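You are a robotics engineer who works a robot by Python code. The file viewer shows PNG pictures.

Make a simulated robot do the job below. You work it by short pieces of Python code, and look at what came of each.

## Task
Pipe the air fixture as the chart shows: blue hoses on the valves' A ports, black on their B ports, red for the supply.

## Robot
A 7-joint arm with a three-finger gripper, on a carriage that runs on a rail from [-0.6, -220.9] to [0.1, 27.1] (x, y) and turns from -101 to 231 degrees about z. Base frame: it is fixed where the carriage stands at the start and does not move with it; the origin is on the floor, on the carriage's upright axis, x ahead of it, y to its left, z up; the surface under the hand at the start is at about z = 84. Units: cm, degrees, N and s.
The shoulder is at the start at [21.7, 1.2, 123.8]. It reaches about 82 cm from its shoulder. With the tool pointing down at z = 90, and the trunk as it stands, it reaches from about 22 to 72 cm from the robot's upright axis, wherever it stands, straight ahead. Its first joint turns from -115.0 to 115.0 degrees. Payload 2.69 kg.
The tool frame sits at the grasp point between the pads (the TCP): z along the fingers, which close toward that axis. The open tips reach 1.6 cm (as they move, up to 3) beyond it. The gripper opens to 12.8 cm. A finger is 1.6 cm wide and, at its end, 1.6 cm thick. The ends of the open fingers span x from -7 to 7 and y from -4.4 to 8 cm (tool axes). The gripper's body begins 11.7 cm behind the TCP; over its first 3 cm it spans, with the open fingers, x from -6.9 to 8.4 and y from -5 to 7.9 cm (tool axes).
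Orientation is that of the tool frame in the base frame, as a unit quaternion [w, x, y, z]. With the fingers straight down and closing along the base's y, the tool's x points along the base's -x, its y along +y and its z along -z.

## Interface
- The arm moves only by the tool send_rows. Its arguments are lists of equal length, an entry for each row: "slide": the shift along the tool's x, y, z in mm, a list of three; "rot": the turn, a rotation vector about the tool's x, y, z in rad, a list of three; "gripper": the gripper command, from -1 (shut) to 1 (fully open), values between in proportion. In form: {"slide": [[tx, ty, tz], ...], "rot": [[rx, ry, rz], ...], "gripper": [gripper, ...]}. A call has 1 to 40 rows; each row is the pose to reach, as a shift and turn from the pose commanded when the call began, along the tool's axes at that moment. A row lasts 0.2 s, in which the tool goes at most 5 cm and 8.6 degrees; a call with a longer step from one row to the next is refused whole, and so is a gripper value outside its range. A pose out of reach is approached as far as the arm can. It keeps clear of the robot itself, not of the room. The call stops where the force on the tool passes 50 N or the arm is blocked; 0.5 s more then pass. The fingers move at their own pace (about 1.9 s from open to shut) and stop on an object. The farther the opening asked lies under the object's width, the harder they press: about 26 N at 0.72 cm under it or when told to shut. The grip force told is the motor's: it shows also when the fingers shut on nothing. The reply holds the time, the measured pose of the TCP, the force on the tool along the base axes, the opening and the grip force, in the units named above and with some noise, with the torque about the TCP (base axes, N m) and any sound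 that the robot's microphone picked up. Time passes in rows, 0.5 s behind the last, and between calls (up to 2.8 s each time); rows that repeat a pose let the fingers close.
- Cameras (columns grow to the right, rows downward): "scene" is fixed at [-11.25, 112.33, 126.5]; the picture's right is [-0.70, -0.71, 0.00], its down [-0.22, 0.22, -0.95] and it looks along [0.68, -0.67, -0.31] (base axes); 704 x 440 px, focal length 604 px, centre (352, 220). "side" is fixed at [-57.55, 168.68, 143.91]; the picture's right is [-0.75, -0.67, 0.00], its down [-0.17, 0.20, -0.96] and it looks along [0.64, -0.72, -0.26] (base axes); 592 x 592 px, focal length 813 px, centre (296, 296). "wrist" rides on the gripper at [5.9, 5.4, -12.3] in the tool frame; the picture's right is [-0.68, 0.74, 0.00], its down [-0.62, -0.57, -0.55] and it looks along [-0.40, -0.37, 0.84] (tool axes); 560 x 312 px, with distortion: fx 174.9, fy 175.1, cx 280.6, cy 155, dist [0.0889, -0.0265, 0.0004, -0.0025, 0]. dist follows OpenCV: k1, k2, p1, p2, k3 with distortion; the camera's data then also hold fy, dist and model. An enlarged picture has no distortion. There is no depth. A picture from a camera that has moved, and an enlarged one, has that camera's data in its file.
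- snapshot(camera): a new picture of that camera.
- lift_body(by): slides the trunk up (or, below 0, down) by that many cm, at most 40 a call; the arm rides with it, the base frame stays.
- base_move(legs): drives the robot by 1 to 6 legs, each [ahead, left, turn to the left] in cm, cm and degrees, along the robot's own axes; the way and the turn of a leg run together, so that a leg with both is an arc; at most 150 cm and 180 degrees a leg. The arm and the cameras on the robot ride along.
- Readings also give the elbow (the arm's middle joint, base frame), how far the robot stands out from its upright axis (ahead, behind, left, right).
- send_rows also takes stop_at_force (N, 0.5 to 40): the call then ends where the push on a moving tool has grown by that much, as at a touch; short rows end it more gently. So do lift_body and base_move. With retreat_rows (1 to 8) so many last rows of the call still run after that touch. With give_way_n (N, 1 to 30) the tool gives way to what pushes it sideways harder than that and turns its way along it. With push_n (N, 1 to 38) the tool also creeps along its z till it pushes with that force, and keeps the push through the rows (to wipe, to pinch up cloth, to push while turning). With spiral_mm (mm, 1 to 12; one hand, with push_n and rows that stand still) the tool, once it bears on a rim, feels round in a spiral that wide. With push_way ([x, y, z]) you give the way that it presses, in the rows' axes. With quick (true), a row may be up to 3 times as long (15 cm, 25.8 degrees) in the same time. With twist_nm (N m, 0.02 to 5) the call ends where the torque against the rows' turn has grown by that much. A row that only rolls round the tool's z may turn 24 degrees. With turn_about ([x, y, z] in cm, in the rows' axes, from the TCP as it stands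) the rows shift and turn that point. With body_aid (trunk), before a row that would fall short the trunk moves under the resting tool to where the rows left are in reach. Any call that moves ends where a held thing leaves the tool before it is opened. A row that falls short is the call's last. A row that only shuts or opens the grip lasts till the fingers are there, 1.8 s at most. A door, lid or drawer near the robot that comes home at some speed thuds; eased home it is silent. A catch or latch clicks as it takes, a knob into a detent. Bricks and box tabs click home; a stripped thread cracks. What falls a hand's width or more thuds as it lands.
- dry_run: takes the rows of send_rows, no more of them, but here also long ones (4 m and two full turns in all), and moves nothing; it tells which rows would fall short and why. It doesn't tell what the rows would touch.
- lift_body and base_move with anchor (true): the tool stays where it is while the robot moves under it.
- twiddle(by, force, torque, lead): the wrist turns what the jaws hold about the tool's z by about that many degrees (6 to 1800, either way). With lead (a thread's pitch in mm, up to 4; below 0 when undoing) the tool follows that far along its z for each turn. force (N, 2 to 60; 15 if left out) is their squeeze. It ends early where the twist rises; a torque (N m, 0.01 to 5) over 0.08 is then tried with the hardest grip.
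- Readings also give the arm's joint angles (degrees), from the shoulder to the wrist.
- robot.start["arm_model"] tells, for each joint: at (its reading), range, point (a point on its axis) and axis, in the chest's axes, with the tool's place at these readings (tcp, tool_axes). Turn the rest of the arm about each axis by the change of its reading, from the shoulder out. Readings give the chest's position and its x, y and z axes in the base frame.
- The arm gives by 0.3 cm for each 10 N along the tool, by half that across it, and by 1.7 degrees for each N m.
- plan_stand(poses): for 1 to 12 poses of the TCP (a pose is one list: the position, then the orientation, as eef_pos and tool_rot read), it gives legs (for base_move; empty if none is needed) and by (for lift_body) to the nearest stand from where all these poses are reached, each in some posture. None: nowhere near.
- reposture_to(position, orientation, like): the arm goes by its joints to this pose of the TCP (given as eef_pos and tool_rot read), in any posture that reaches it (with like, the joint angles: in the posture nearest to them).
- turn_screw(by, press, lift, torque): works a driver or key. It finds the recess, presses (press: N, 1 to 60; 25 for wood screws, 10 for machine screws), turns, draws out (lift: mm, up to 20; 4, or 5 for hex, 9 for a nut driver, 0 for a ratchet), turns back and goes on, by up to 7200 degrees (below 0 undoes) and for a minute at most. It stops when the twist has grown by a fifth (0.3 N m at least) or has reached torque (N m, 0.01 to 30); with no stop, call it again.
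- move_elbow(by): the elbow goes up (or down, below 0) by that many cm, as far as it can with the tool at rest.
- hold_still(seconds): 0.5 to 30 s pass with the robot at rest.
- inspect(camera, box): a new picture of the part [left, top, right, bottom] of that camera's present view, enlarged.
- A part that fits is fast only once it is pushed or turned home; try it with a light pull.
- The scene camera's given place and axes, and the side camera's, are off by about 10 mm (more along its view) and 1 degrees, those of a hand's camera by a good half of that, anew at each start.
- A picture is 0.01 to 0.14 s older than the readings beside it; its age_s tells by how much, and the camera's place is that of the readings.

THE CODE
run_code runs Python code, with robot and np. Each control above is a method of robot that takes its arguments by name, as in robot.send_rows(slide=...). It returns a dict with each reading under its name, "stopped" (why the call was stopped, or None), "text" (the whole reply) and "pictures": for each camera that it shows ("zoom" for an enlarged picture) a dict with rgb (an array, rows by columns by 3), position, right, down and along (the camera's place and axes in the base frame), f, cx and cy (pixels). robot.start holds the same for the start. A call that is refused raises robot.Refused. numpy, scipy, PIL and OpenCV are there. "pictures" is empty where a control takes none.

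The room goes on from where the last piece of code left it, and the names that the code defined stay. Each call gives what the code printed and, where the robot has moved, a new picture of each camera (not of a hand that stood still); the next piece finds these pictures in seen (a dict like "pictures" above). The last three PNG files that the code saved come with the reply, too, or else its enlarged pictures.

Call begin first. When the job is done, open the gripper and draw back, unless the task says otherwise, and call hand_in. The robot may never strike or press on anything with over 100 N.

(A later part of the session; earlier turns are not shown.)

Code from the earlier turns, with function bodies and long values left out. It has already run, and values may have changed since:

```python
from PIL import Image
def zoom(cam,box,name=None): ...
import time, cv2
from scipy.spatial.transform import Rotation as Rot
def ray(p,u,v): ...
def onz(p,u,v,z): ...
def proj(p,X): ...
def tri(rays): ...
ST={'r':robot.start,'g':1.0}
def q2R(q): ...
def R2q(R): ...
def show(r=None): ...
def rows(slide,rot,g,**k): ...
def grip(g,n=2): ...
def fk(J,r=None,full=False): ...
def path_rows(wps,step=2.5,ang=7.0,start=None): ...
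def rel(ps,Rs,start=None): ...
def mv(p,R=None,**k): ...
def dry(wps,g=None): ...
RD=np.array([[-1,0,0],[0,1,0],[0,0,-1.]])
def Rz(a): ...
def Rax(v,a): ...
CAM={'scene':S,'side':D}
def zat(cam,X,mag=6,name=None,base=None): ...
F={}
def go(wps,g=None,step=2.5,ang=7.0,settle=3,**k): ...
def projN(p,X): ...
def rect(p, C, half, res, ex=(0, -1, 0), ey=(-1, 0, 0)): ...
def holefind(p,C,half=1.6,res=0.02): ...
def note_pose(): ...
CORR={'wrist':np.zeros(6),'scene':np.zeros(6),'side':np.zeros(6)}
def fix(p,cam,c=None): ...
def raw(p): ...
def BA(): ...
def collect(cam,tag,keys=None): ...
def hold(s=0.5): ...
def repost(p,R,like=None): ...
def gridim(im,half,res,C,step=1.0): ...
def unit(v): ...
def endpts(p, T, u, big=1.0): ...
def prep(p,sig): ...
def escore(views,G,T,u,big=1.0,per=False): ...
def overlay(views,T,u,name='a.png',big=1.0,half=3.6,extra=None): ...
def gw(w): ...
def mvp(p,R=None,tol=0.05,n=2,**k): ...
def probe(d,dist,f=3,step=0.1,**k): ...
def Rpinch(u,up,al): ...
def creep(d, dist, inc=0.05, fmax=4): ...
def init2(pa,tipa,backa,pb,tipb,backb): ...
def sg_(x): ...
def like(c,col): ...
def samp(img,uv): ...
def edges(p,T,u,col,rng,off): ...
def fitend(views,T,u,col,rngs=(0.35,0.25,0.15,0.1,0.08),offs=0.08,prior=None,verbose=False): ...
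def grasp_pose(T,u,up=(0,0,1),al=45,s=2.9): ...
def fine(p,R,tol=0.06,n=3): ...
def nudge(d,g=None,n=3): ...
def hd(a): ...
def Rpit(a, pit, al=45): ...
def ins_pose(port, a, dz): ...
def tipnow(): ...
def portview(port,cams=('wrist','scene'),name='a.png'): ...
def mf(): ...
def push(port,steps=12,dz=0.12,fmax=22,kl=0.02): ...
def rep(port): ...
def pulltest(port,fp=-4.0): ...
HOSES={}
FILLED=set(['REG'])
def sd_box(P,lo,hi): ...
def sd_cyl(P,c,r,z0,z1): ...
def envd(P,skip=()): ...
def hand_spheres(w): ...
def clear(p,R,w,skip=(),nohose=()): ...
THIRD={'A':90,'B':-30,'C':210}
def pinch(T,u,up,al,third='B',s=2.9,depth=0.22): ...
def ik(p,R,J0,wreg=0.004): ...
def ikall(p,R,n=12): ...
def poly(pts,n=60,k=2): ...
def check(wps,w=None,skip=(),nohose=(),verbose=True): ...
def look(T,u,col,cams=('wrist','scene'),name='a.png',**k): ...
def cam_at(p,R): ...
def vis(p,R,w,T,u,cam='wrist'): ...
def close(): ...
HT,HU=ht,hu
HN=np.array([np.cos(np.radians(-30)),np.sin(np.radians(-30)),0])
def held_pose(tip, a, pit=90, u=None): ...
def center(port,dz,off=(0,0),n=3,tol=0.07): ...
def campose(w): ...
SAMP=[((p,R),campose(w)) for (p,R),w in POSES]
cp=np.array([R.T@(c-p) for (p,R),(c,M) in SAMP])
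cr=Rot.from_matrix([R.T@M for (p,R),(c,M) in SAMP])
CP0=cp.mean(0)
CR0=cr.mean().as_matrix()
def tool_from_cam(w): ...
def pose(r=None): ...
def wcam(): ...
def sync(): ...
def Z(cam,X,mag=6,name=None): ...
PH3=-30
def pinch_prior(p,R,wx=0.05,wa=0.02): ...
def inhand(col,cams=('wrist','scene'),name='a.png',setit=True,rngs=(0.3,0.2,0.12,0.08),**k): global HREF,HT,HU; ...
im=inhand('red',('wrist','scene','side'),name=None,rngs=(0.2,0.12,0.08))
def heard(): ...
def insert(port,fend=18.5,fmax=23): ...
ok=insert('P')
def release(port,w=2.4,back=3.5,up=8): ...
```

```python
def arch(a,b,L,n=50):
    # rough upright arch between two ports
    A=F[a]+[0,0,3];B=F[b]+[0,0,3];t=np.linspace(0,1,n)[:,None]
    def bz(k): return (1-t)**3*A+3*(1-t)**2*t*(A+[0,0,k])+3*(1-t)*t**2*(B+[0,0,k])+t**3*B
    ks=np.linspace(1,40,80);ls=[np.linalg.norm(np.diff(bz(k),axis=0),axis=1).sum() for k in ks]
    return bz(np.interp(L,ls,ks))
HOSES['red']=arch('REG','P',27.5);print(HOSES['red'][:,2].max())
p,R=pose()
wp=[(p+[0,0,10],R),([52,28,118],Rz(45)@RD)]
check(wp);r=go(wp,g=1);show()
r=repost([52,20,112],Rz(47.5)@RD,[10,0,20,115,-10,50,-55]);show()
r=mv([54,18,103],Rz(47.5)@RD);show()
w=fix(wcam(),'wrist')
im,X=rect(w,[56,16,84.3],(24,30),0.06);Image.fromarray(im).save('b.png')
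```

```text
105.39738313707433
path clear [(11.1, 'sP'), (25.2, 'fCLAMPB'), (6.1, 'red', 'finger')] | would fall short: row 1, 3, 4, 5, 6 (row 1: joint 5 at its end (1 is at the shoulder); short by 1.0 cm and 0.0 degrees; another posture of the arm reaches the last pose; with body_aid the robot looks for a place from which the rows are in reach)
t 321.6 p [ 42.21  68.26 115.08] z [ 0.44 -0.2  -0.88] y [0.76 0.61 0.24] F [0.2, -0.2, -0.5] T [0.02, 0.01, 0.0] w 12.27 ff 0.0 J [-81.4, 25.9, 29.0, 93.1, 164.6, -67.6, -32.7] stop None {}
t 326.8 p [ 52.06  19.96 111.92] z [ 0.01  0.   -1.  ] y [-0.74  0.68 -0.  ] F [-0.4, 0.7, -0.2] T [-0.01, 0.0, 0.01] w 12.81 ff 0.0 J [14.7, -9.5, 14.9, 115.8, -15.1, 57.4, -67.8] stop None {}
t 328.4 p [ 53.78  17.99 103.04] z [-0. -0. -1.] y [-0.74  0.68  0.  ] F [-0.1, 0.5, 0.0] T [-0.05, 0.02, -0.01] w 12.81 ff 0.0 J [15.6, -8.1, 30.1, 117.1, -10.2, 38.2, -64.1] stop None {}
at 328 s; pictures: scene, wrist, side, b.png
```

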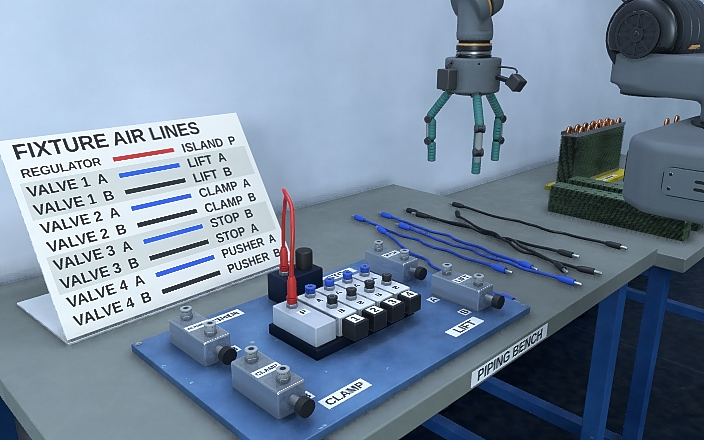

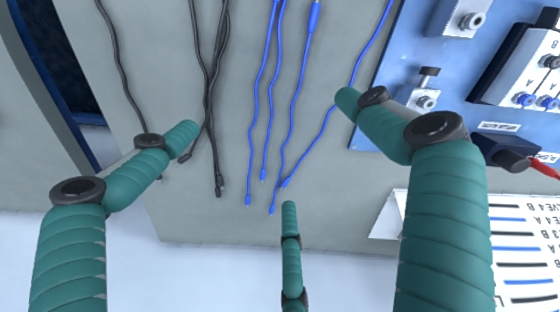

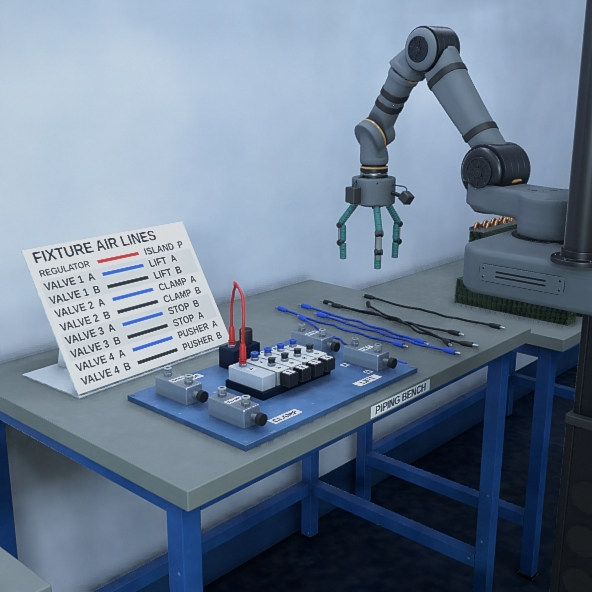

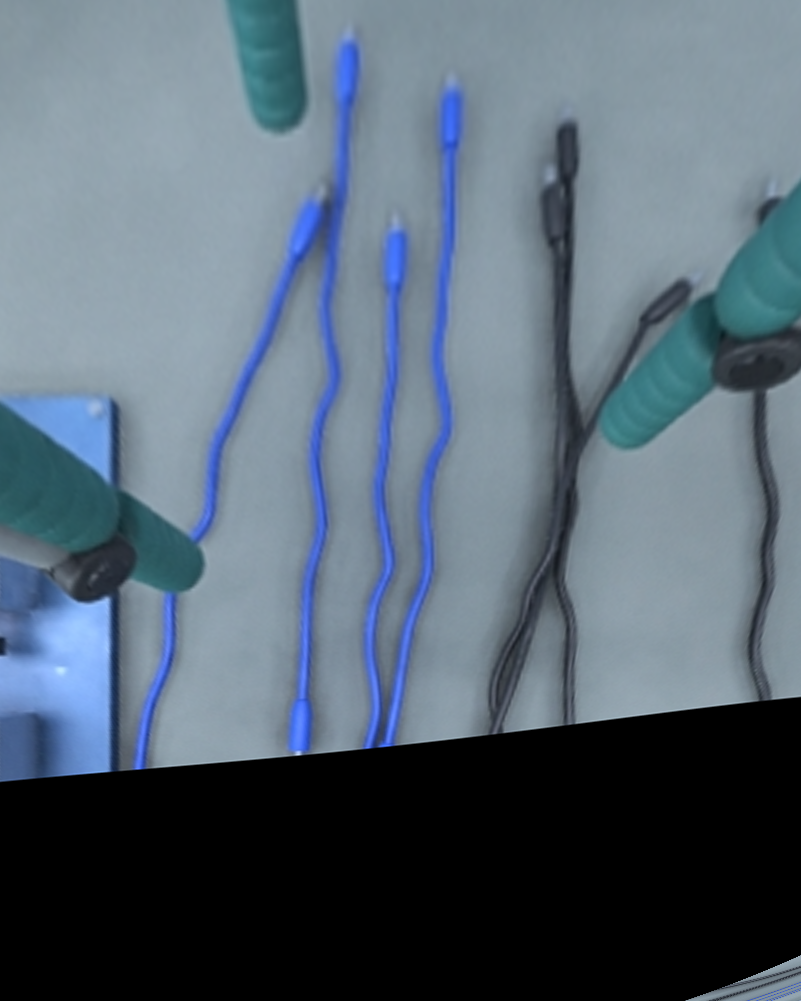

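```python
class Halt(Exception): pass
def go(wps,g=None,step=2.5,ang=7.0,settle=3,**k):
    ps,Rs=path_rows(wps,step,ang)
    ps+= [ps[-1]]*settle;Rs+=[Rs[-1]]*settle
    g=ST['g'] if g is None else g
    st=pose()
    while ps:
        n=min(40,len(ps))
        for i in range(n):
            if Rot.from_matrix(st[1].T@Rs[i]).magnitude()>2.6: n=max(i,1);break
        s,ro=rel(ps[:n],Rs[:n],st);r=rows(s,ro,[g]*n,**k)
        st=(ps[n-1],Rs[n-1]);ps,Rs=ps[n:],Rs[n:]
        if r['stopped']: show();raise Halt(r['stopped'])
        q,Q=pose()
        if np.linalg.norm(q-st[0])>0.9 or Rot.from_matrix(Q.T@st[1]).magnitude()>0.06: print(r['text']);raise Halt('fell short')
    return r
def check(wps,w=None,skip=(),nohose=(),need=0.0):
    ps,Rs=path_rows(wps,1.0,4);w=ST['r']['width'] if w is None else w
    c=[clear(p,R,w,skip,nohose) for p,R in zip(ps,Rs)]
    out=[min((x[i] for x in c),key=lambda t:t[0]) for i in range(3)]
    t=dry(wps)['text'];print('path clear',out,'|',t[:400])
    if not t.startswith('every row') or out[0][0]<need or out[1][0]<0.5: raise Halt('check failed')
    return out
def fine(p,R,tol=0.1,n=1):
    for i in range(n):
        q,Q=sync()
        if np.linalg.norm(q-p)<tol and Rot.from_matrix(Q.T@R).magnitude()<0.008: return
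        mv(p,R,settle=3)
    sync()
r=mv([62,-1,100],Rz(47.5)@RD)
FV=[]
for ww in(5,3,1.6):
    grip(gw(ww),2);hold();p,R=sync();z=Z('wrist',p+R@[0,0,1.5],4);FV.append((ST['r']['width'],z,p,R))
def fingpts(z,p,R,w,d):
    P=[];N=[];r=0.8+w/2;L=2.94+(0.05 if w>2.5 else 0)
    for a in np.radians([90,-30,210]):
        c0=p+R@(np.array([r*np.cos(a),r*np.sin(a),0])+d);u=R[:,2];v=unit(c0+2*u-z['position']);n=unit(np.cross(u,v));m=np.cross(n,u)
        for zz in np.linspace(1.6,2.6,6):
            for sg in(1,-1): P.append(c0+zz*u+sg*0.8*n);N.append(sg*n)
        for b in np.radians([30,60,90,120,150]):
            e=np.cos(b)*n-np.sin(b)*m;nn=unit(e*abs(u@v)*np.sin(b)+e*abs(np.cos(b))+u*np.sqrt(1-(u@v)**2)*np.sin(b)**2)
            P.append(c0+(L-0.25)*u+0.55*e+0.25*nn);N.append(nn)
    return np.array(P),np.array(N)
def fov(d):
    ims=[]
    for w,z,p,R in FV:
        im=cv2.resize(z['rgb'],None,fx=2,fy=2,interpolation=cv2.INTER_CUBIC)
        for q in projN(z,fingpts(z,p,R,w,d)[0])[0]*2+0.5: cv2.circle(im,(int(q[0]*8),int(q[1]*8)),12,(255,255,0),-1,cv2.LINE_AA,3)
        ims.append(im[100:500,260:860])
    Image.fromarray(np.vstack(ims)).save('a.png')
fov(np.zeros(3))
```

```text
at 336 s; pictures: scene, wrist, side, a.png
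```

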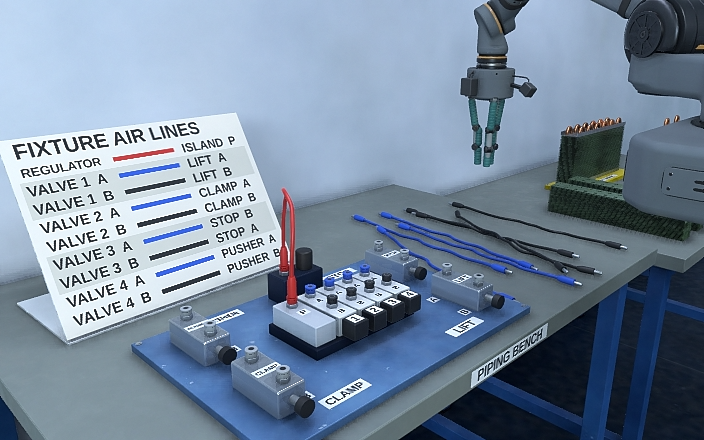

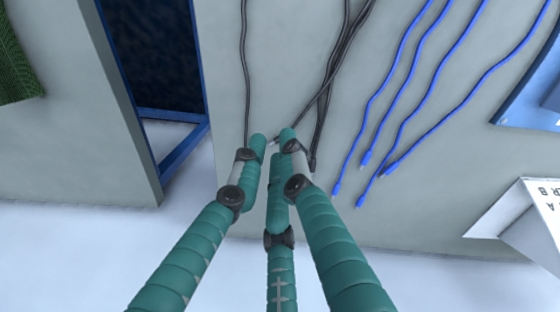

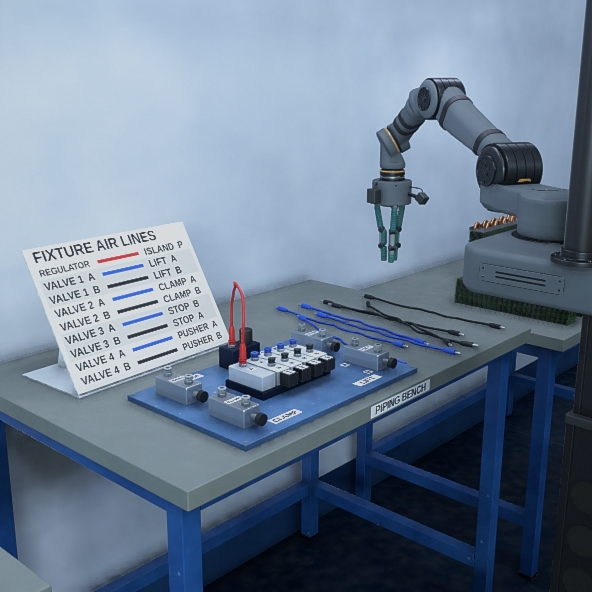

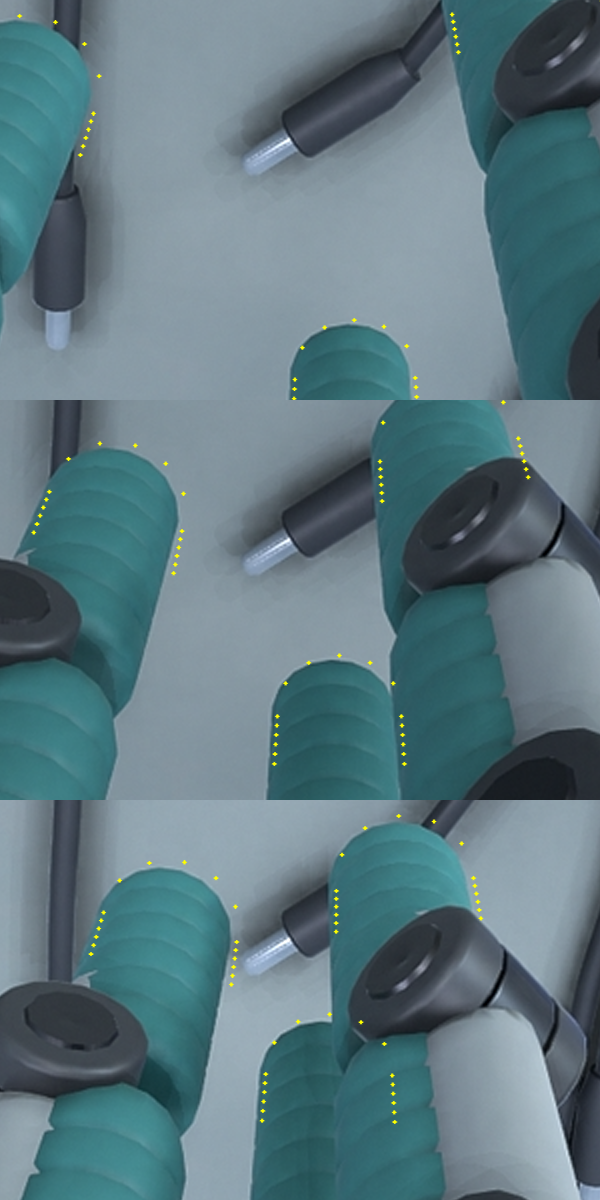

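```python
CP0=CP0-np.array([0.02,-0.08,0]);CAMP=CP0+CR0@CORR['wrist'][:3];ST['pose_for']=None
T=np.array([84.2,19.0,84.6]);u=unit([1,-0.05,0])
G,RG=pinch(T,u,[0,0,1],45,'B')
print([np.round(J) for J in ikall(G+[0,0,6],RG)])
print([(h,vis(G+[-b,0,h],RG,3.4,T,u)) for h,b in((0.6,0),(2,0),(3,0),(5,0),(3,3),(5,5),(5,3))])
for a,pit,tip in((60,0,[75,30,115]),(120,30,[62,42,112]),(150,90,F['4A']+[0,0,2]),(180,90,F['4A']+[0,0,2])):
    R0=Rpit(a,pit)@Rz(120);print(a,pit,[np.round(J) for J in ikall(np.array(tip)-R0@[1,-0.6,4.7],R0)][:3])
```

```text
[array([   0.,    9.,   67.,   93.,   -3.,  -30., -137.]), array([-51.,  74.,  81.,  53.,  76.,  16., 112.]), array([-42.,  64.,  76.,  66., 109.,  17.,  78.]), array([ -28.,   47.,   71.,   80.,  -32.,  -22., -120.]), array([-57.,  80.,  86.,  41.,  50.,  20., 136.]), array([ 56., -64.,  76.,  66.,  54., -12., 170.]), array([  0.,   9.,  67.,  93., 162.,  30.,  27.]), array([  61.,  -70.,   79.,   59., -106.,   10.,  -40.]), array([  43.,  -49.,   72.,   79., -162.,   19.,   10.])]
[(0.6, 0.75), (2, 0.5), (3, 0.18), (5, 0.15), (3, 0.88), (5, 0.95), (5, 0.62)]
60 0 [array([  22.,   -7.,   41.,   76., -109.,  -72.,  -51.]), array([18., -1., 41., 76., 31., 73., 88.])]
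120 30 [array([-17.,  14.,  44.,  57., -19., 105.,  59.]), array([  -6.,   -1.,   43.,   59., -134., -102.,  -53.])]
150 90 [array([ -38.,  -27.,   52.,  129.,  -99.,   52., -163.]), array([-99.,  63.,  54., 115.,  90., -49.,  28.]), array([-65.,  15.,  52., 131.,  92., -53.,  48.])]
180 90 [array([-110.,   91.,   52.,  129.,   33.,  -53.,   45.]), array([-12., -62.,  52., 145.,  77., -60.,  67.]), array([ -12.,  -62.,   52.,  145., -136.,   60., -145.])]
at 336 s; pictures: none, as the robot has not moved
```

```python
T=np.array([39.6,22.1,84.6]);u=unit([-1,0.06,0])
G,RG=pinch(T,u,[0,0,1],45,'B')
print([np.round(J) for J in ikall(G+[0,0,6],RG)])
def hp(tip,a,pit,al=45,third='B'):
    R0=Rpit(a,pit,al);ht=np.array([0,-0.77,2.72])+2.9*np.array([0,np.sin(np.radians(al)),np.cos(np.radians(al))])
    return np.array(tip,float)-R0@ht,R0@Rz(90-THIRD[third])
hov=G-5*u+[0,0,5]
wp=[([58,10,102],Rz(20)@RD),(hov+[0,0,3],RG),(hov,RG)]
check(wp,3.4)
print(dry(wp+[(G,RG),hp([45,28,104],180,0),hp([52,44,104],170,45),hp(F['4A']+[0,0,2],170,90)])['text'])
go(wp,g=gw(3.4));show()
T,u,vs=look(T,u,'blue')
```

```text
[array([  3.,   4.,  71.,  81., -28.,  87.,   3.]), array([   9.,   -4.,   71.,   81., -156.,  -87., -125.])]
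path clear [(4.66, 'table'), (11.6, 'table'), (28.0, 'red', 'body')] | every row is in reach
every row is in reach
t 339.9 p [48.68 21.18 92.19] z [-0.71  0.04 -0.71] y [ 0.41  0.84 -0.35] F [0.7, -0.7, -0.4] T [0.04, -0.01, -0.03] w 3.43 ff 0.1 J [5.9, 0.3, 80.8, 56.9, -35.1, 105.8, -5.1] stop None {}
tip [39.74 22.15 84.56] u [-1.    0.04 -0.03] {'inl': [48, 44], 'off': [[-0.01, 0.02]]}
at 340 s; pictures: scene, wrist, side, a.png
```

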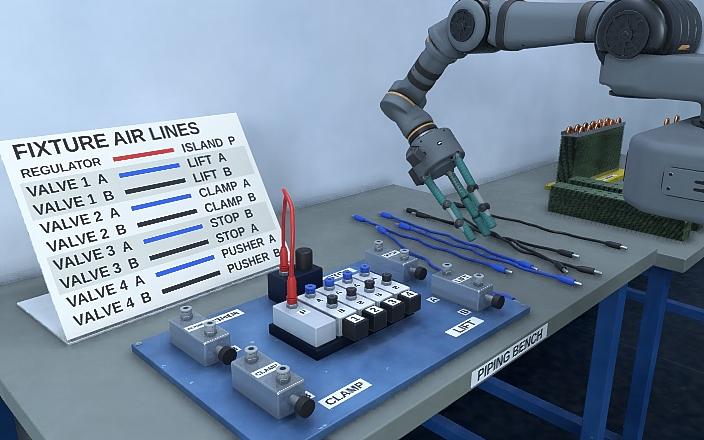

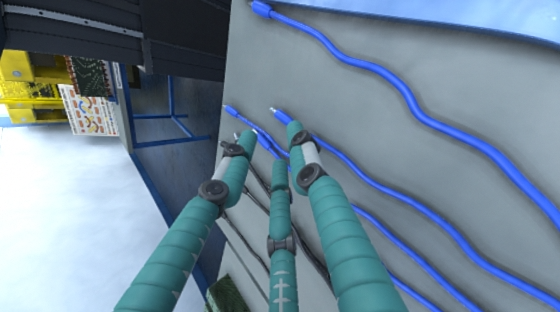

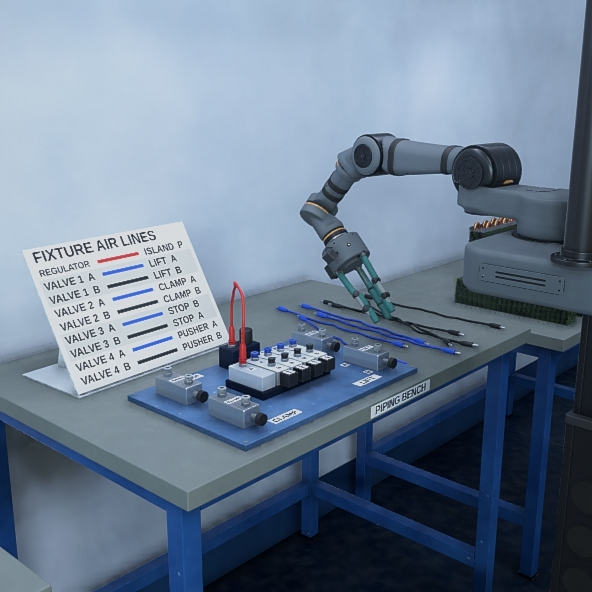

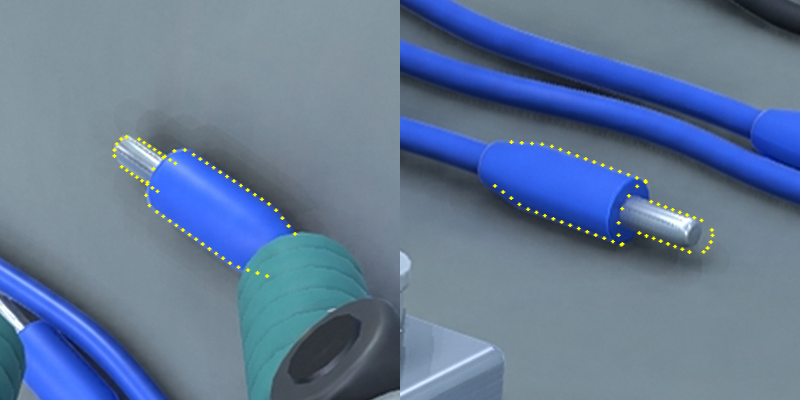

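```python
def pick_flat(T,u,col,third='B',al=45,s=2.9,w0=3.0,ztab=84.0):
    global HT,HU,HN,PH3
    PH3=THIRD[third];HN=np.array([np.cos(np.radians(PH3)),np.sin(np.radians(PH3)),0])
    uh=unit([u[0],u[1],0]);C=T-s*u;C[2]=ztab+0.6;T=C+s*uh
    G,RG=pinch(T,uh,[0,0,1],al,third,s)
    sync();go([(G+[0,0,2.5],RG),(G+[0,0,0.65],RG)],g=gw(w0),step=0.7,stop_at_force=5);sync()
    T2,u2,vs=look(T,uh,col,('wrist',),name=None,prior=lambda t,uu:np.array([(t[2]-2.9*uu[2]-ztab-0.6)/0.05,uu[2]/0.03]))
    p,R=pose();Q=R@Rz(PH3-90);c=Q.T@(T2-s*u2-p);print('lateral',round(c[0],2),'yaw',round(np.degrees((Q.T@u2)[0]),1))
    if abs(c[0])>0.45 or abs((Q.T@u2)[0])>0.15: overlay(vs,T2,u2);raise Halt('end moved')
    nudge(Q[:,0]*c[0],g=gw(1.9),n=3);grip(gw(1.9),1)
    probe([0,0,-1],1.1,2.5,0.06);nudge([0,0,-0.06]);print('touch',sync()[0]-G,mf())
    rows([[0,0,0]]*3,[[0,0,0]]*3,[-1]*3);show()
    p,R=sync();HT=R.T@(T2-p);HU=R.T@u2
    if ST['r']['width']<1.2: raise Halt('missed')
    mv(p+[0,0,4],R,step=0.7)
    return inhand(col,('wrist','scene'))
pick_flat(T,u,'blue');
```

```text
tip [39.81 22.18 84.57] u [-1.    0.06 -0.01] {'inl': [39], 'off': []}
lateral 0.18 yaw -1.5
touch [-0.02 -0.26  0.09] [ 0.23 -0.05  2.95]
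t 348.4 p [44.07 21.83 87.1 ] z [-0.71  0.03 -0.71] y [ 0.38  0.85 -0.35] F [0.0, -0.2, 0.1] T [0.03, 0.01, -0.01] w 1.64 ff 26.1 J [4.0, 2.1, 82.0, 71.6, -27.3, 84.9, 3.5] stop None {}
tip [39.81 21.81 88.55] u [-1.    0.02 -0.03] {'inl': [19, 44], 'off': [[-0.0, 0.05]]} | pinch pt [ 0.03 -0.78  2.66] u [0.01 0.69 0.73] angle 43.4 moved [-0.12 -0.24 -0.1 ]
at 350 s; pictures: scene, wrist, side, a.png
```

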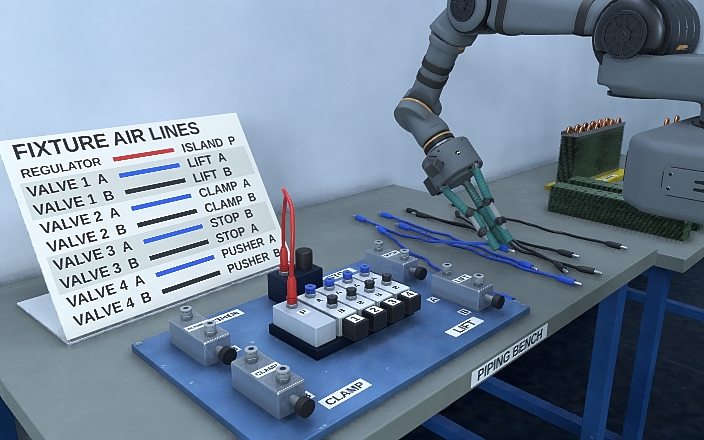

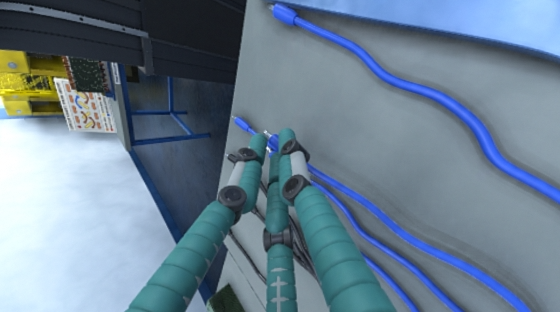

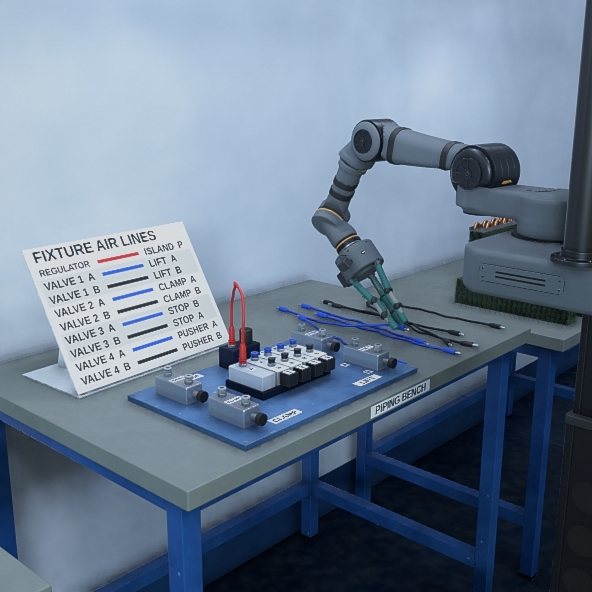

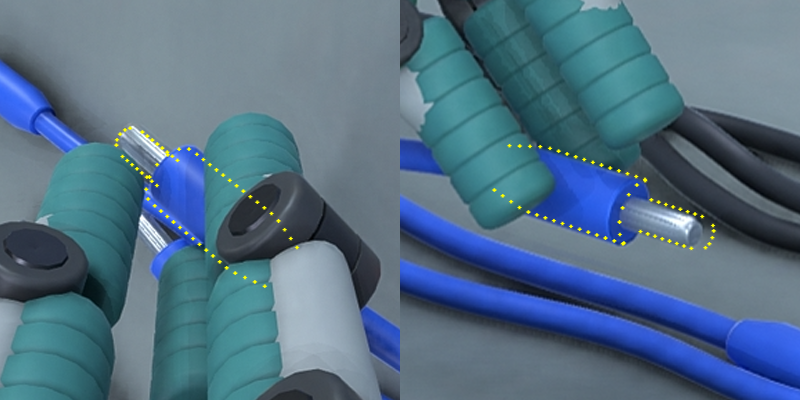

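```python
wp=[held_pose([46,24,102],178,0),held_pose([53,36,106],165,15),held_pose([52,46,103],155,45)]
check(wp+[held_pose(F['4A']+[0,0,2],160,90)])
go(wp,step=1.2,ang=4);show()
```

```text
path clear [(2.87, 'f4A'), (11.5, 'table'), (8.5, 'red', 'body')] | every row is in reach
t 358.0 p [ 53.27  45.57 107.77] z [-0.02  0.03 -1.  ] y [0.82 0.57 0.  ] F [0.6, 0.0, -0.8] T [0.0, 0.04, 0.01] w 1.64 ff 25.9 J [-23.3, 3.6, 27.3, 107.0, -11.7, 53.7, 59.0] stop None {}
at 358 s; pictures: scene, wrist, side
```

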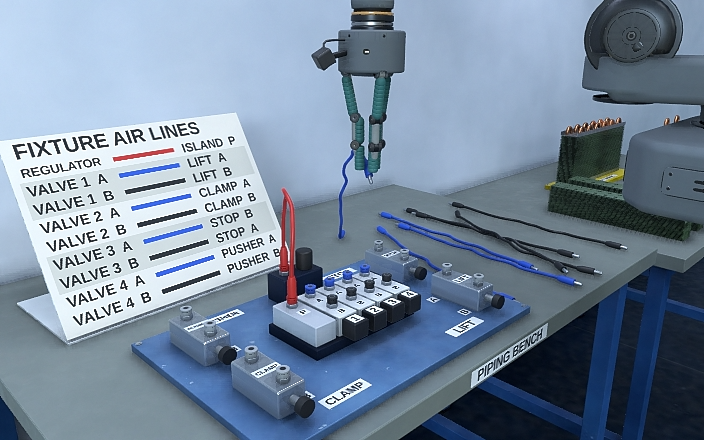

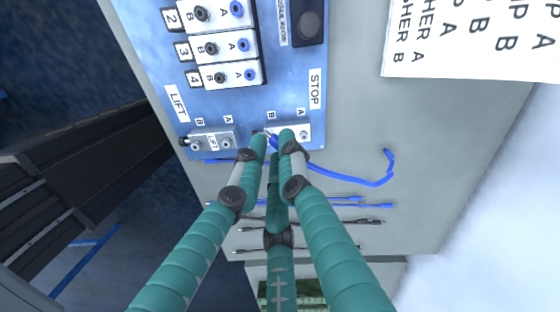

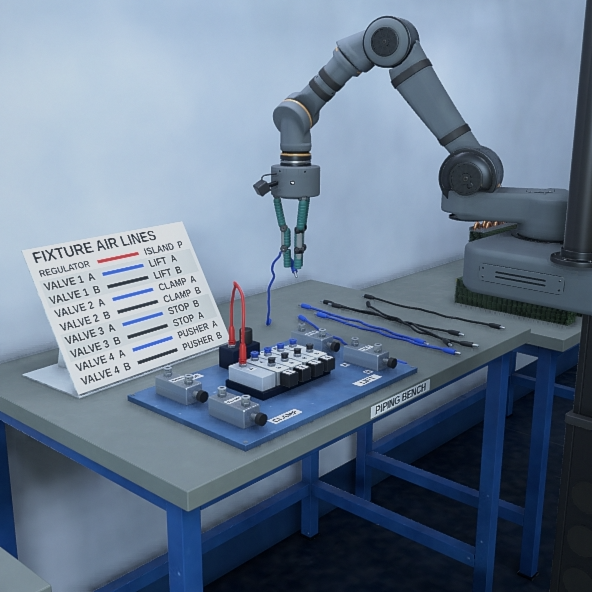

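```python
wp=[held_pose(F['4A']+[0.5,-1,5],160,80),held_pose(F['4A']+[0,0,1.8],160,90)]
check(wp);go(wp,step=0.8,ang=4,stop_at_force=6);show()
im=inhand('blue',('wrist','scene'),name=None,rngs=(0.2,0.12,0.08),setit=False)
o,vs=portview('4A',('wrist','scene'),name='b.png')
Image.fromarray(im).save('a.png')
```

```text
path clear [(2.69, 'f4A'), (12.4, 'sP'), (8.9, 'red', 'body')] | every row is in reach
t 370.7 p [46.96 51.19 97.31] z [ 0.65 -0.22 -0.72] y [0.62 0.7  0.35] F [-0.3, 0.4, -0.5] T [0.02, -0.03, 0.0] w 1.64 ff 25.6 J [41.7, -116.7, 63.9, 84.3, -75.5, 62.9, 153.0] stop None {}
tip [49.06 50.59 93.11] u [-0.03  0.04 -1.  ] {'inl': [29, 29], 'off': [[0.09, -0.05]]} | pinch pt [-0.01 -0.84  2.7 ] u [-0.02  0.72  0.69] angle 46.0 moved [ 0.09  0.08 -0.06]
wrist hole off [-0.01  0.13  0.  ] score 105.5 79.2
scene hole off [-0.01  0.03  0.  ] score 76.8 44.3
tip-port [-0.14  0.03  1.81] u [ 0. -0. -1.]
at 371 s; pictures: scene, wrist, side, b.png, a.png
```

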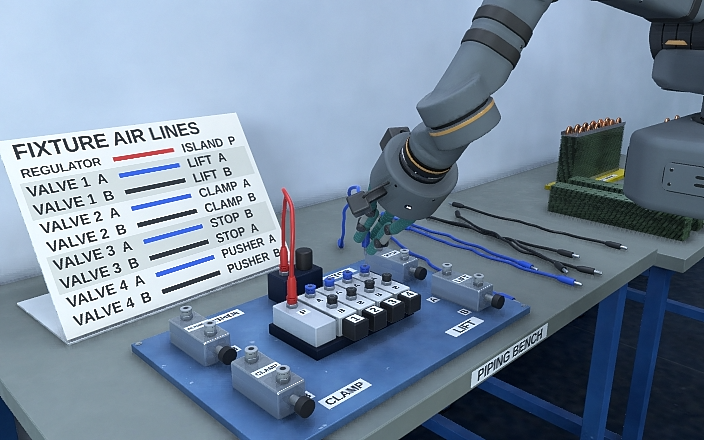

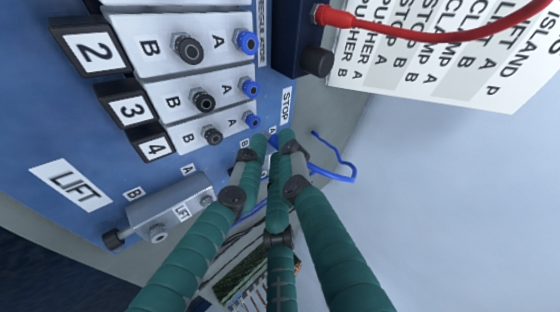

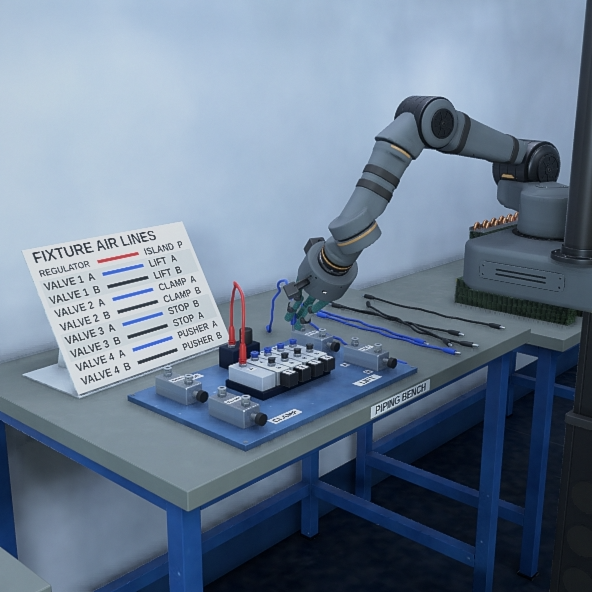

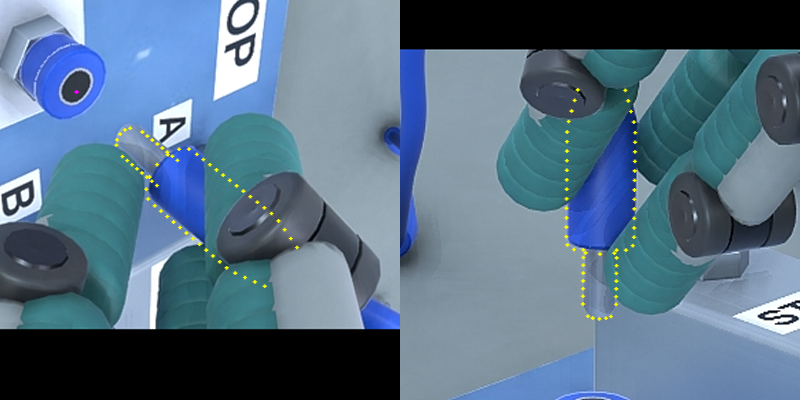

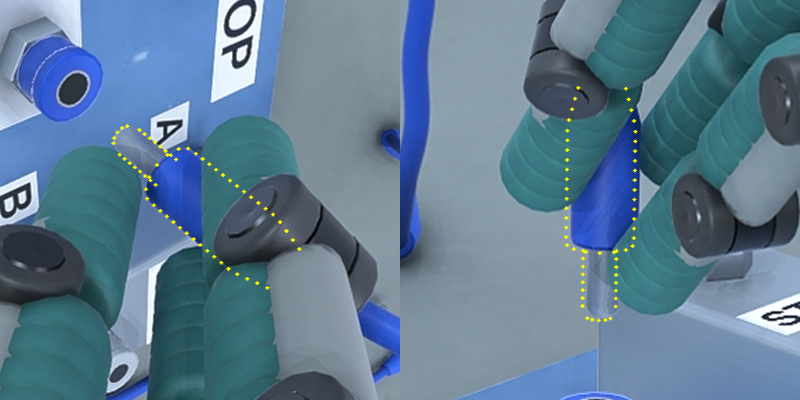

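```python
def align(port,dz=0.7,name='b.png'):
    sync();e=F[port]+[0,0,dz]-tipnow()[0];nudge(e,n=5)
    for i in range(2):
        sync();T,u=tipnow();z=Z('wrist',F[port]+[0,0,0.8],4)
        uv,s,m,im=holefind(z,F[port],half=0.85);X=onz(z,*uv,F[port][2])
        good=m>8 and np.linalg.norm(X-F[port])<0.3
        H=0.7*X+0.3*F[port] if good else F[port]
        e=H-T;e[2]=0;print('hole off',X-F[port],round(m,1),good,'correct by',e,'dz',round(T[2]-F[port][2],2))
        if name: overlay([z],T,u,name,extra=[H])
        if np.linalg.norm(e)<0.07: break
        nudge(e,n=4)
        if np.linalg.norm(e)<0.15: break
    sync()
def rep(port,quiet=False):
    T,u=tipnow();r=ST['r'];f=mf()
    print('  d %.2f xy %.2f %.2f F %.1f %.1f %.1f w %.2f'%((F[port]-T)[2],*(T-F[port])[:2],*f,r['width']),heard() or '',(r['stopped'] or '')[:50])
align('4A')
ok=insert('4A')
if ok: pulltest('4A')
o,vs=portview('4A',('wrist','scene'))
```

```text
hole off [-0.03  0.04  0.  ] 64.4 True correct by [-0.06  0.12  0.  ] dz 0.65
  d 0.20 xy 0.01 0.06 F 0.1 -0.5 0.9 w 1.64  
  d 0.08 xy 0.03 0.02 F 0.0 -0.5 5.0 w 1.64  
  d 0.09 xy 0.03 0.03 F 0.6 -0.3 7.6 w 1.64  
  d 0.10 xy 0.03 0.00 F 1.3 -1.2 12.4 w 1.64  
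  d 0.20 xy -0.01 -0.02 F 1.3 -1.2 12.4 w 1.64  
SNAP False
wrist hole off [-0.32  0.39  0.  ] score 11.9 -10.3
scene hole off [-0.39  0.39  0.  ] score 14.9 5.0
tip-port [-0.01 -0.02 -0.2 ] u [ 0.01 -0.   -1.  ]
at 388 s; pictures: scene, wrist, side, b.png, a.png
```

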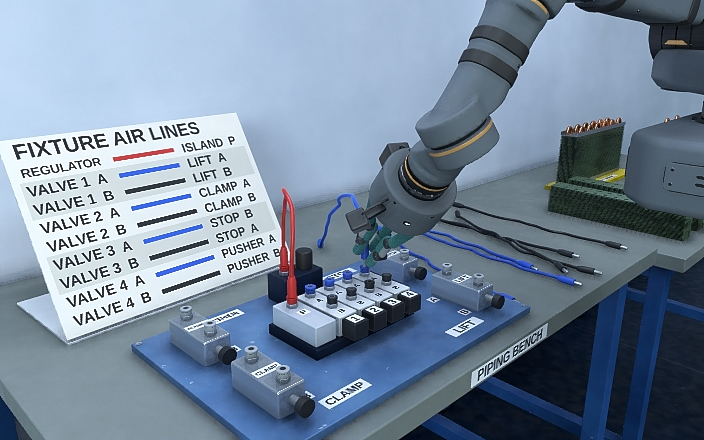

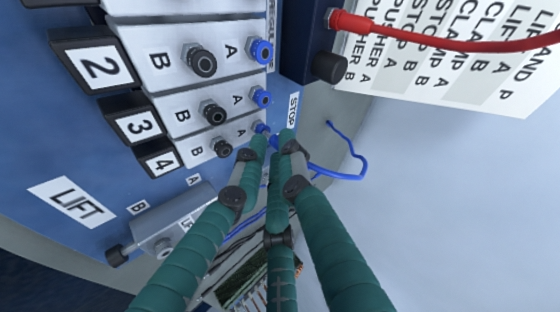

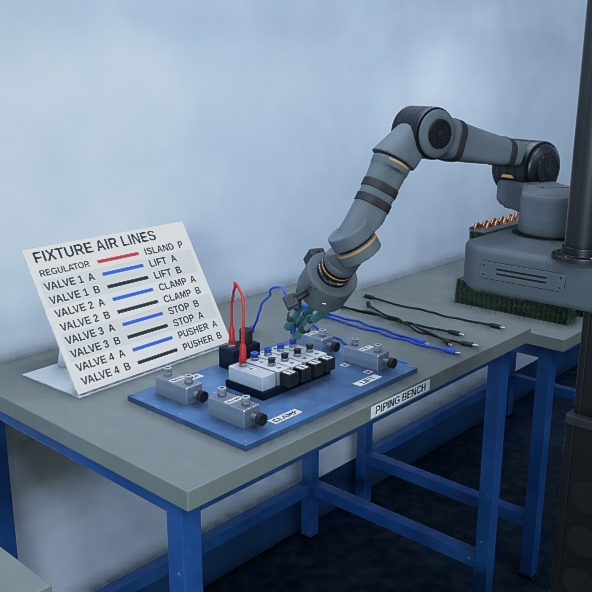

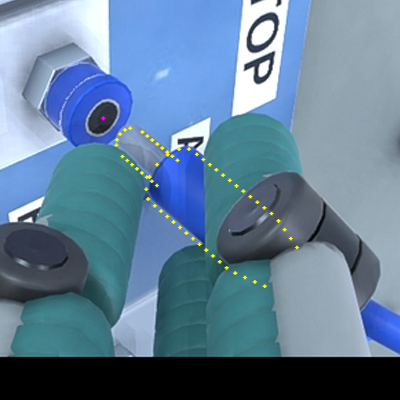

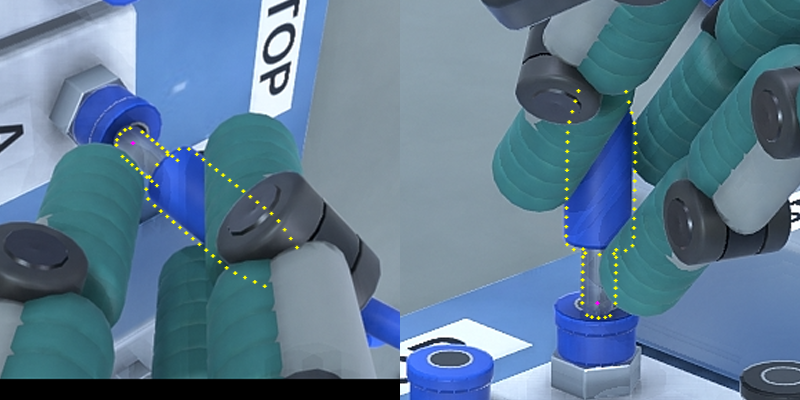

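```python
nudge([0,0,0.45]);rep('4A');nudge([0,0,0.3]);sync();rep('4A')
nudge([0.09,-0.07,0]);sync();rep('4A')
def insert(port,fend=18.0,fmax=23):
    z0=(tipnow()[0]-F[port])[2]
    probe([0,0,-1],z0+0.6,3.5,0.06);hold();sync();rep(port)
    snap=False;d0=(F[port]-tipnow()[0])[2]
    for i in range(18):
        f=mf();lat=np.clip(f[:2]*0.025,-0.1,0.1)*(np.linalg.norm(f[:2])>0.8)
        nudge([lat[0],lat[1],-0.2 if f[2]<12 else -0.14],n=4)
        f=mf()
        if i<4 and f[2]>5.5: sync()
        rep(port)
        snap|=any('snap' in h or 'click' in h for h in heard())
        d=-(tipnow()[0]-F[port])[2]
        if ST['r']['stopped'] or ST['r']['width']<1.1: break
        if snap and f[2]>fend: break
        if f[2]>fmax or d>1.9 or (f[2]>6.5 and d<0.35): break
    sync();rep(port);print('SNAP',snap);return snap
ok=insert('4A')
if ok: pulltest('4A')
o,vs=portview('4A',('wrist','scene'))
```

```text
d 0.08 xy 0.03 0.02 F 0.6 -0.5 2.8 w 1.64  
  d -0.18 xy -0.05 -0.04 F -0.2 -0.4 -0.2 w 1.64  
  d -0.11 xy 0.17 -0.19 F -0.0 0.3 -0.4 w 1.64  
  d 0.44 xy 0.11 -0.10 F 0.8 -0.3 -0.5 w 1.64  
  d 0.59 xy 0.21 -0.09 F 0.2 -0.0 3.7 w 1.64  
  d 0.66 xy -0.01 -0.19 F 0.6 -0.3 6.0 w 1.64  
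  d 0.85 xy 0.18 -0.08 F -0.4 -1.4 4.6 w 1.64  
  d 0.87 xy 0.06 -0.19 F 0.1 -1.2 7.7 w 1.64  
  d 0.94 xy 0.20 -0.10 F 0.3 -1.0 10.6 w 1.64  
  d 0.96 xy 0.14 -0.11 F 0.1 -1.9 13.6 w 1.64  
  d 1.01 xy 0.13 -0.12 F -0.1 -1.3 15.6 w 1.64  
  d 1.35 xy 0.24 -0.09 F -0.3 -1.1 12.4 w 1.64 ['heard: snap'] 
  d 1.47 xy 0.14 -0.06 F 0.6 -0.3 14.1 w 1.64  
  d 1.48 xy 0.11 -0.06 F 1.4 -0.4 16.1 w 1.64  
  d 1.48 xy 0.12 -0.06 F 0.3 0.1 18.4 w 1.64  
  d 1.61 xy 0.08 -0.08 F 0.3 0.1 18.4 w 1.64  
SNAP True
  d 1.48 xy 0.09 -0.05 F -0.3 1.3 11.0 w 1.64  
  d 1.48 xy 0.06 -0.06 F -0.6 2.5 -0.4 w 1.64  
  d 1.48 xy 0.07 -0.05 F -2.1 1.6 -3.3 w 1.64  
  d 1.48 xy 0.07 -0.05 F -1.6 1.7 -3.1 w 1.64  
  d 1.48 xy 0.07 -0.06 F -0.2 2.0 -7.0 w 1.64  
wrist hole off [-0.39 -0.26  0.  ] score 11.1 -5.8
scene hole off [0.26 0.37 0.  ] score 6.5 -10.3
tip-port [ 0.07 -0.06 -1.48] u [-0. -0. -1.]
at 420 s; pictures: scene, wrist, side, a.png
```

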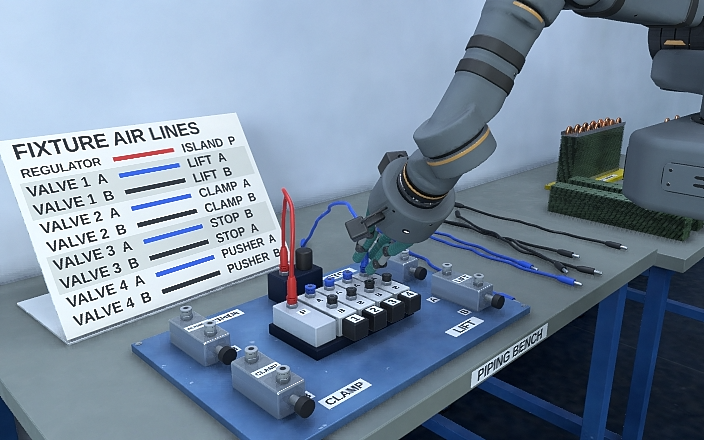

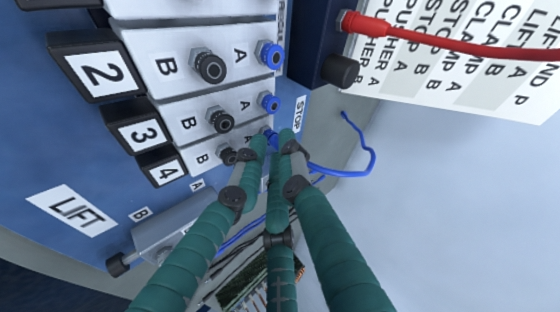

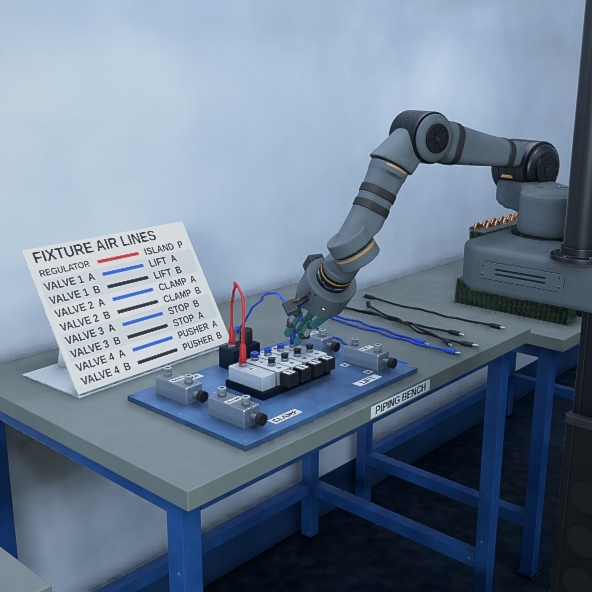

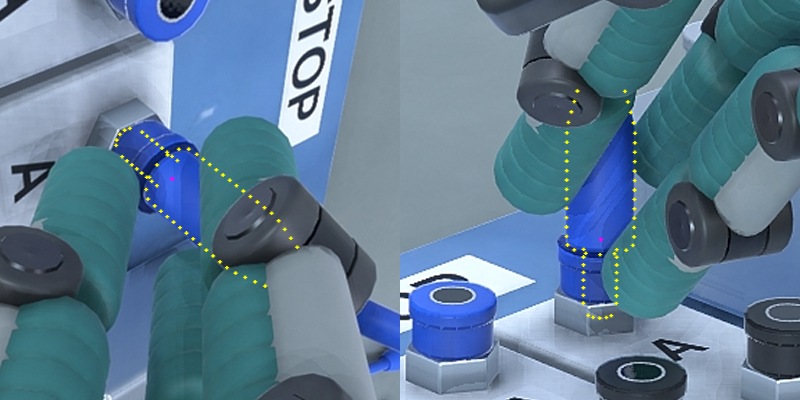

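```python
release('4A',w=2.2,back=3,up=7)
z=Z('scene',[65,42,90],3,'a.png');z=Z('wrist',[68,40,88],2.5,'b.png')
```

```text
path clear [(0.65, 'f4B'), (10.5, 'f1B'), (8.6, 'red', 'body')] | every row is in reach
t 427.2 p [ 42.88  52.5  104.69] z [ 0.65 -0.22 -0.72] y [0.63 0.7  0.35] F [-0.7, 0.0, 0.3] T [0.0, 0.0, -0.03] w 2.16 ff 0.1 J [38.2, -119.5, 52.6, 88.2, -70.7, 71.8, 145.5] stop None {}
at 427 s; pictures: scene, wrist, side, a.png, b.png
```

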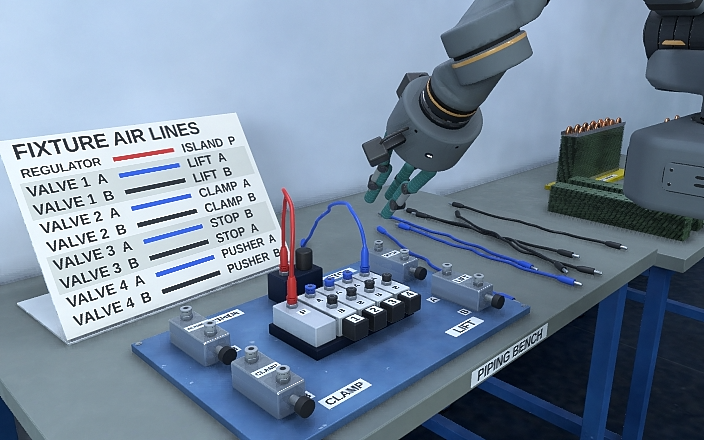

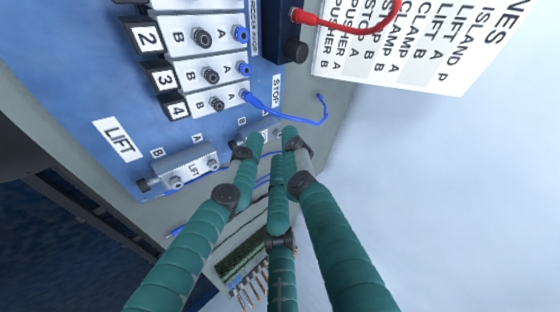

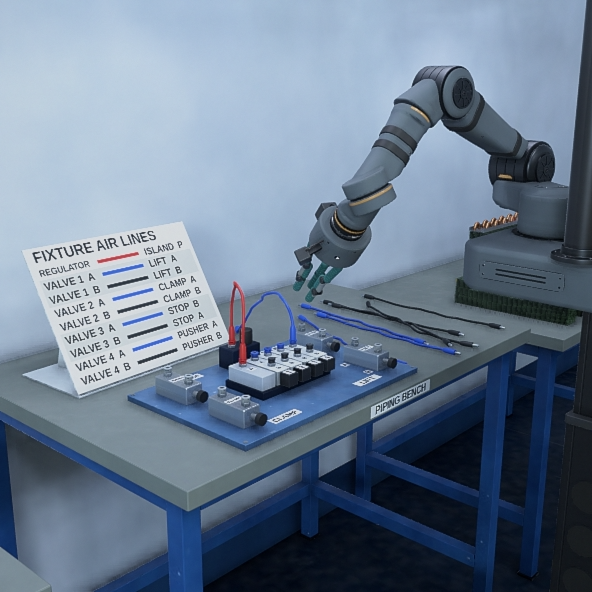

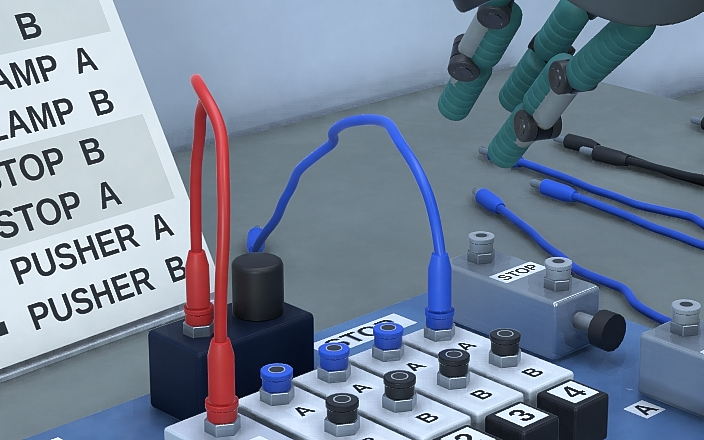

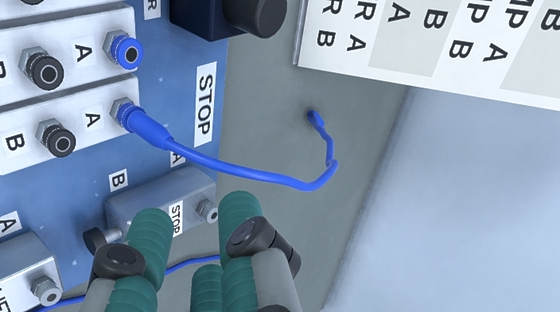

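```python
w=fix(seen['wrist'],'wrist');print(onz(w,319,96,84.6))
p,R=pose()
wp=[(p+[1,-3,7],R),([62,32,110],Rz(10)@RD),([68,33,104],Rz(10)@RD)]
check(wp);go(wp,g=gw(9));show()
w=fix(wcam(),'wrist')
im,X=rect(w,[70,40,84.6],(15,15),0.04);Image.fromarray(im).save('b.png')
z=Z('wrist',[76,39,84.6],3,'a.png')
```

```text
[76.96 39.72 84.6 ]
path clear [(9.31, 's4A'), (16.2, 'chart'), (11.1, 'red', 'finger')] | every row is in reach
t 431.8 p [ 68.26  33.21 103.84] z [-0. -0. -1.] y [-0.18  0.98  0.  ] F [-0.2, -0.1, -0.6] T [-0.02, 0.01, 0.0] w 9.04 ff 0.0 J [20.2, -34.2, 58.0, 56.4, -21.8, 77.6, -17.7] stop None {}
at 432 s; pictures: scene, wrist, side, b.png, a.png
```

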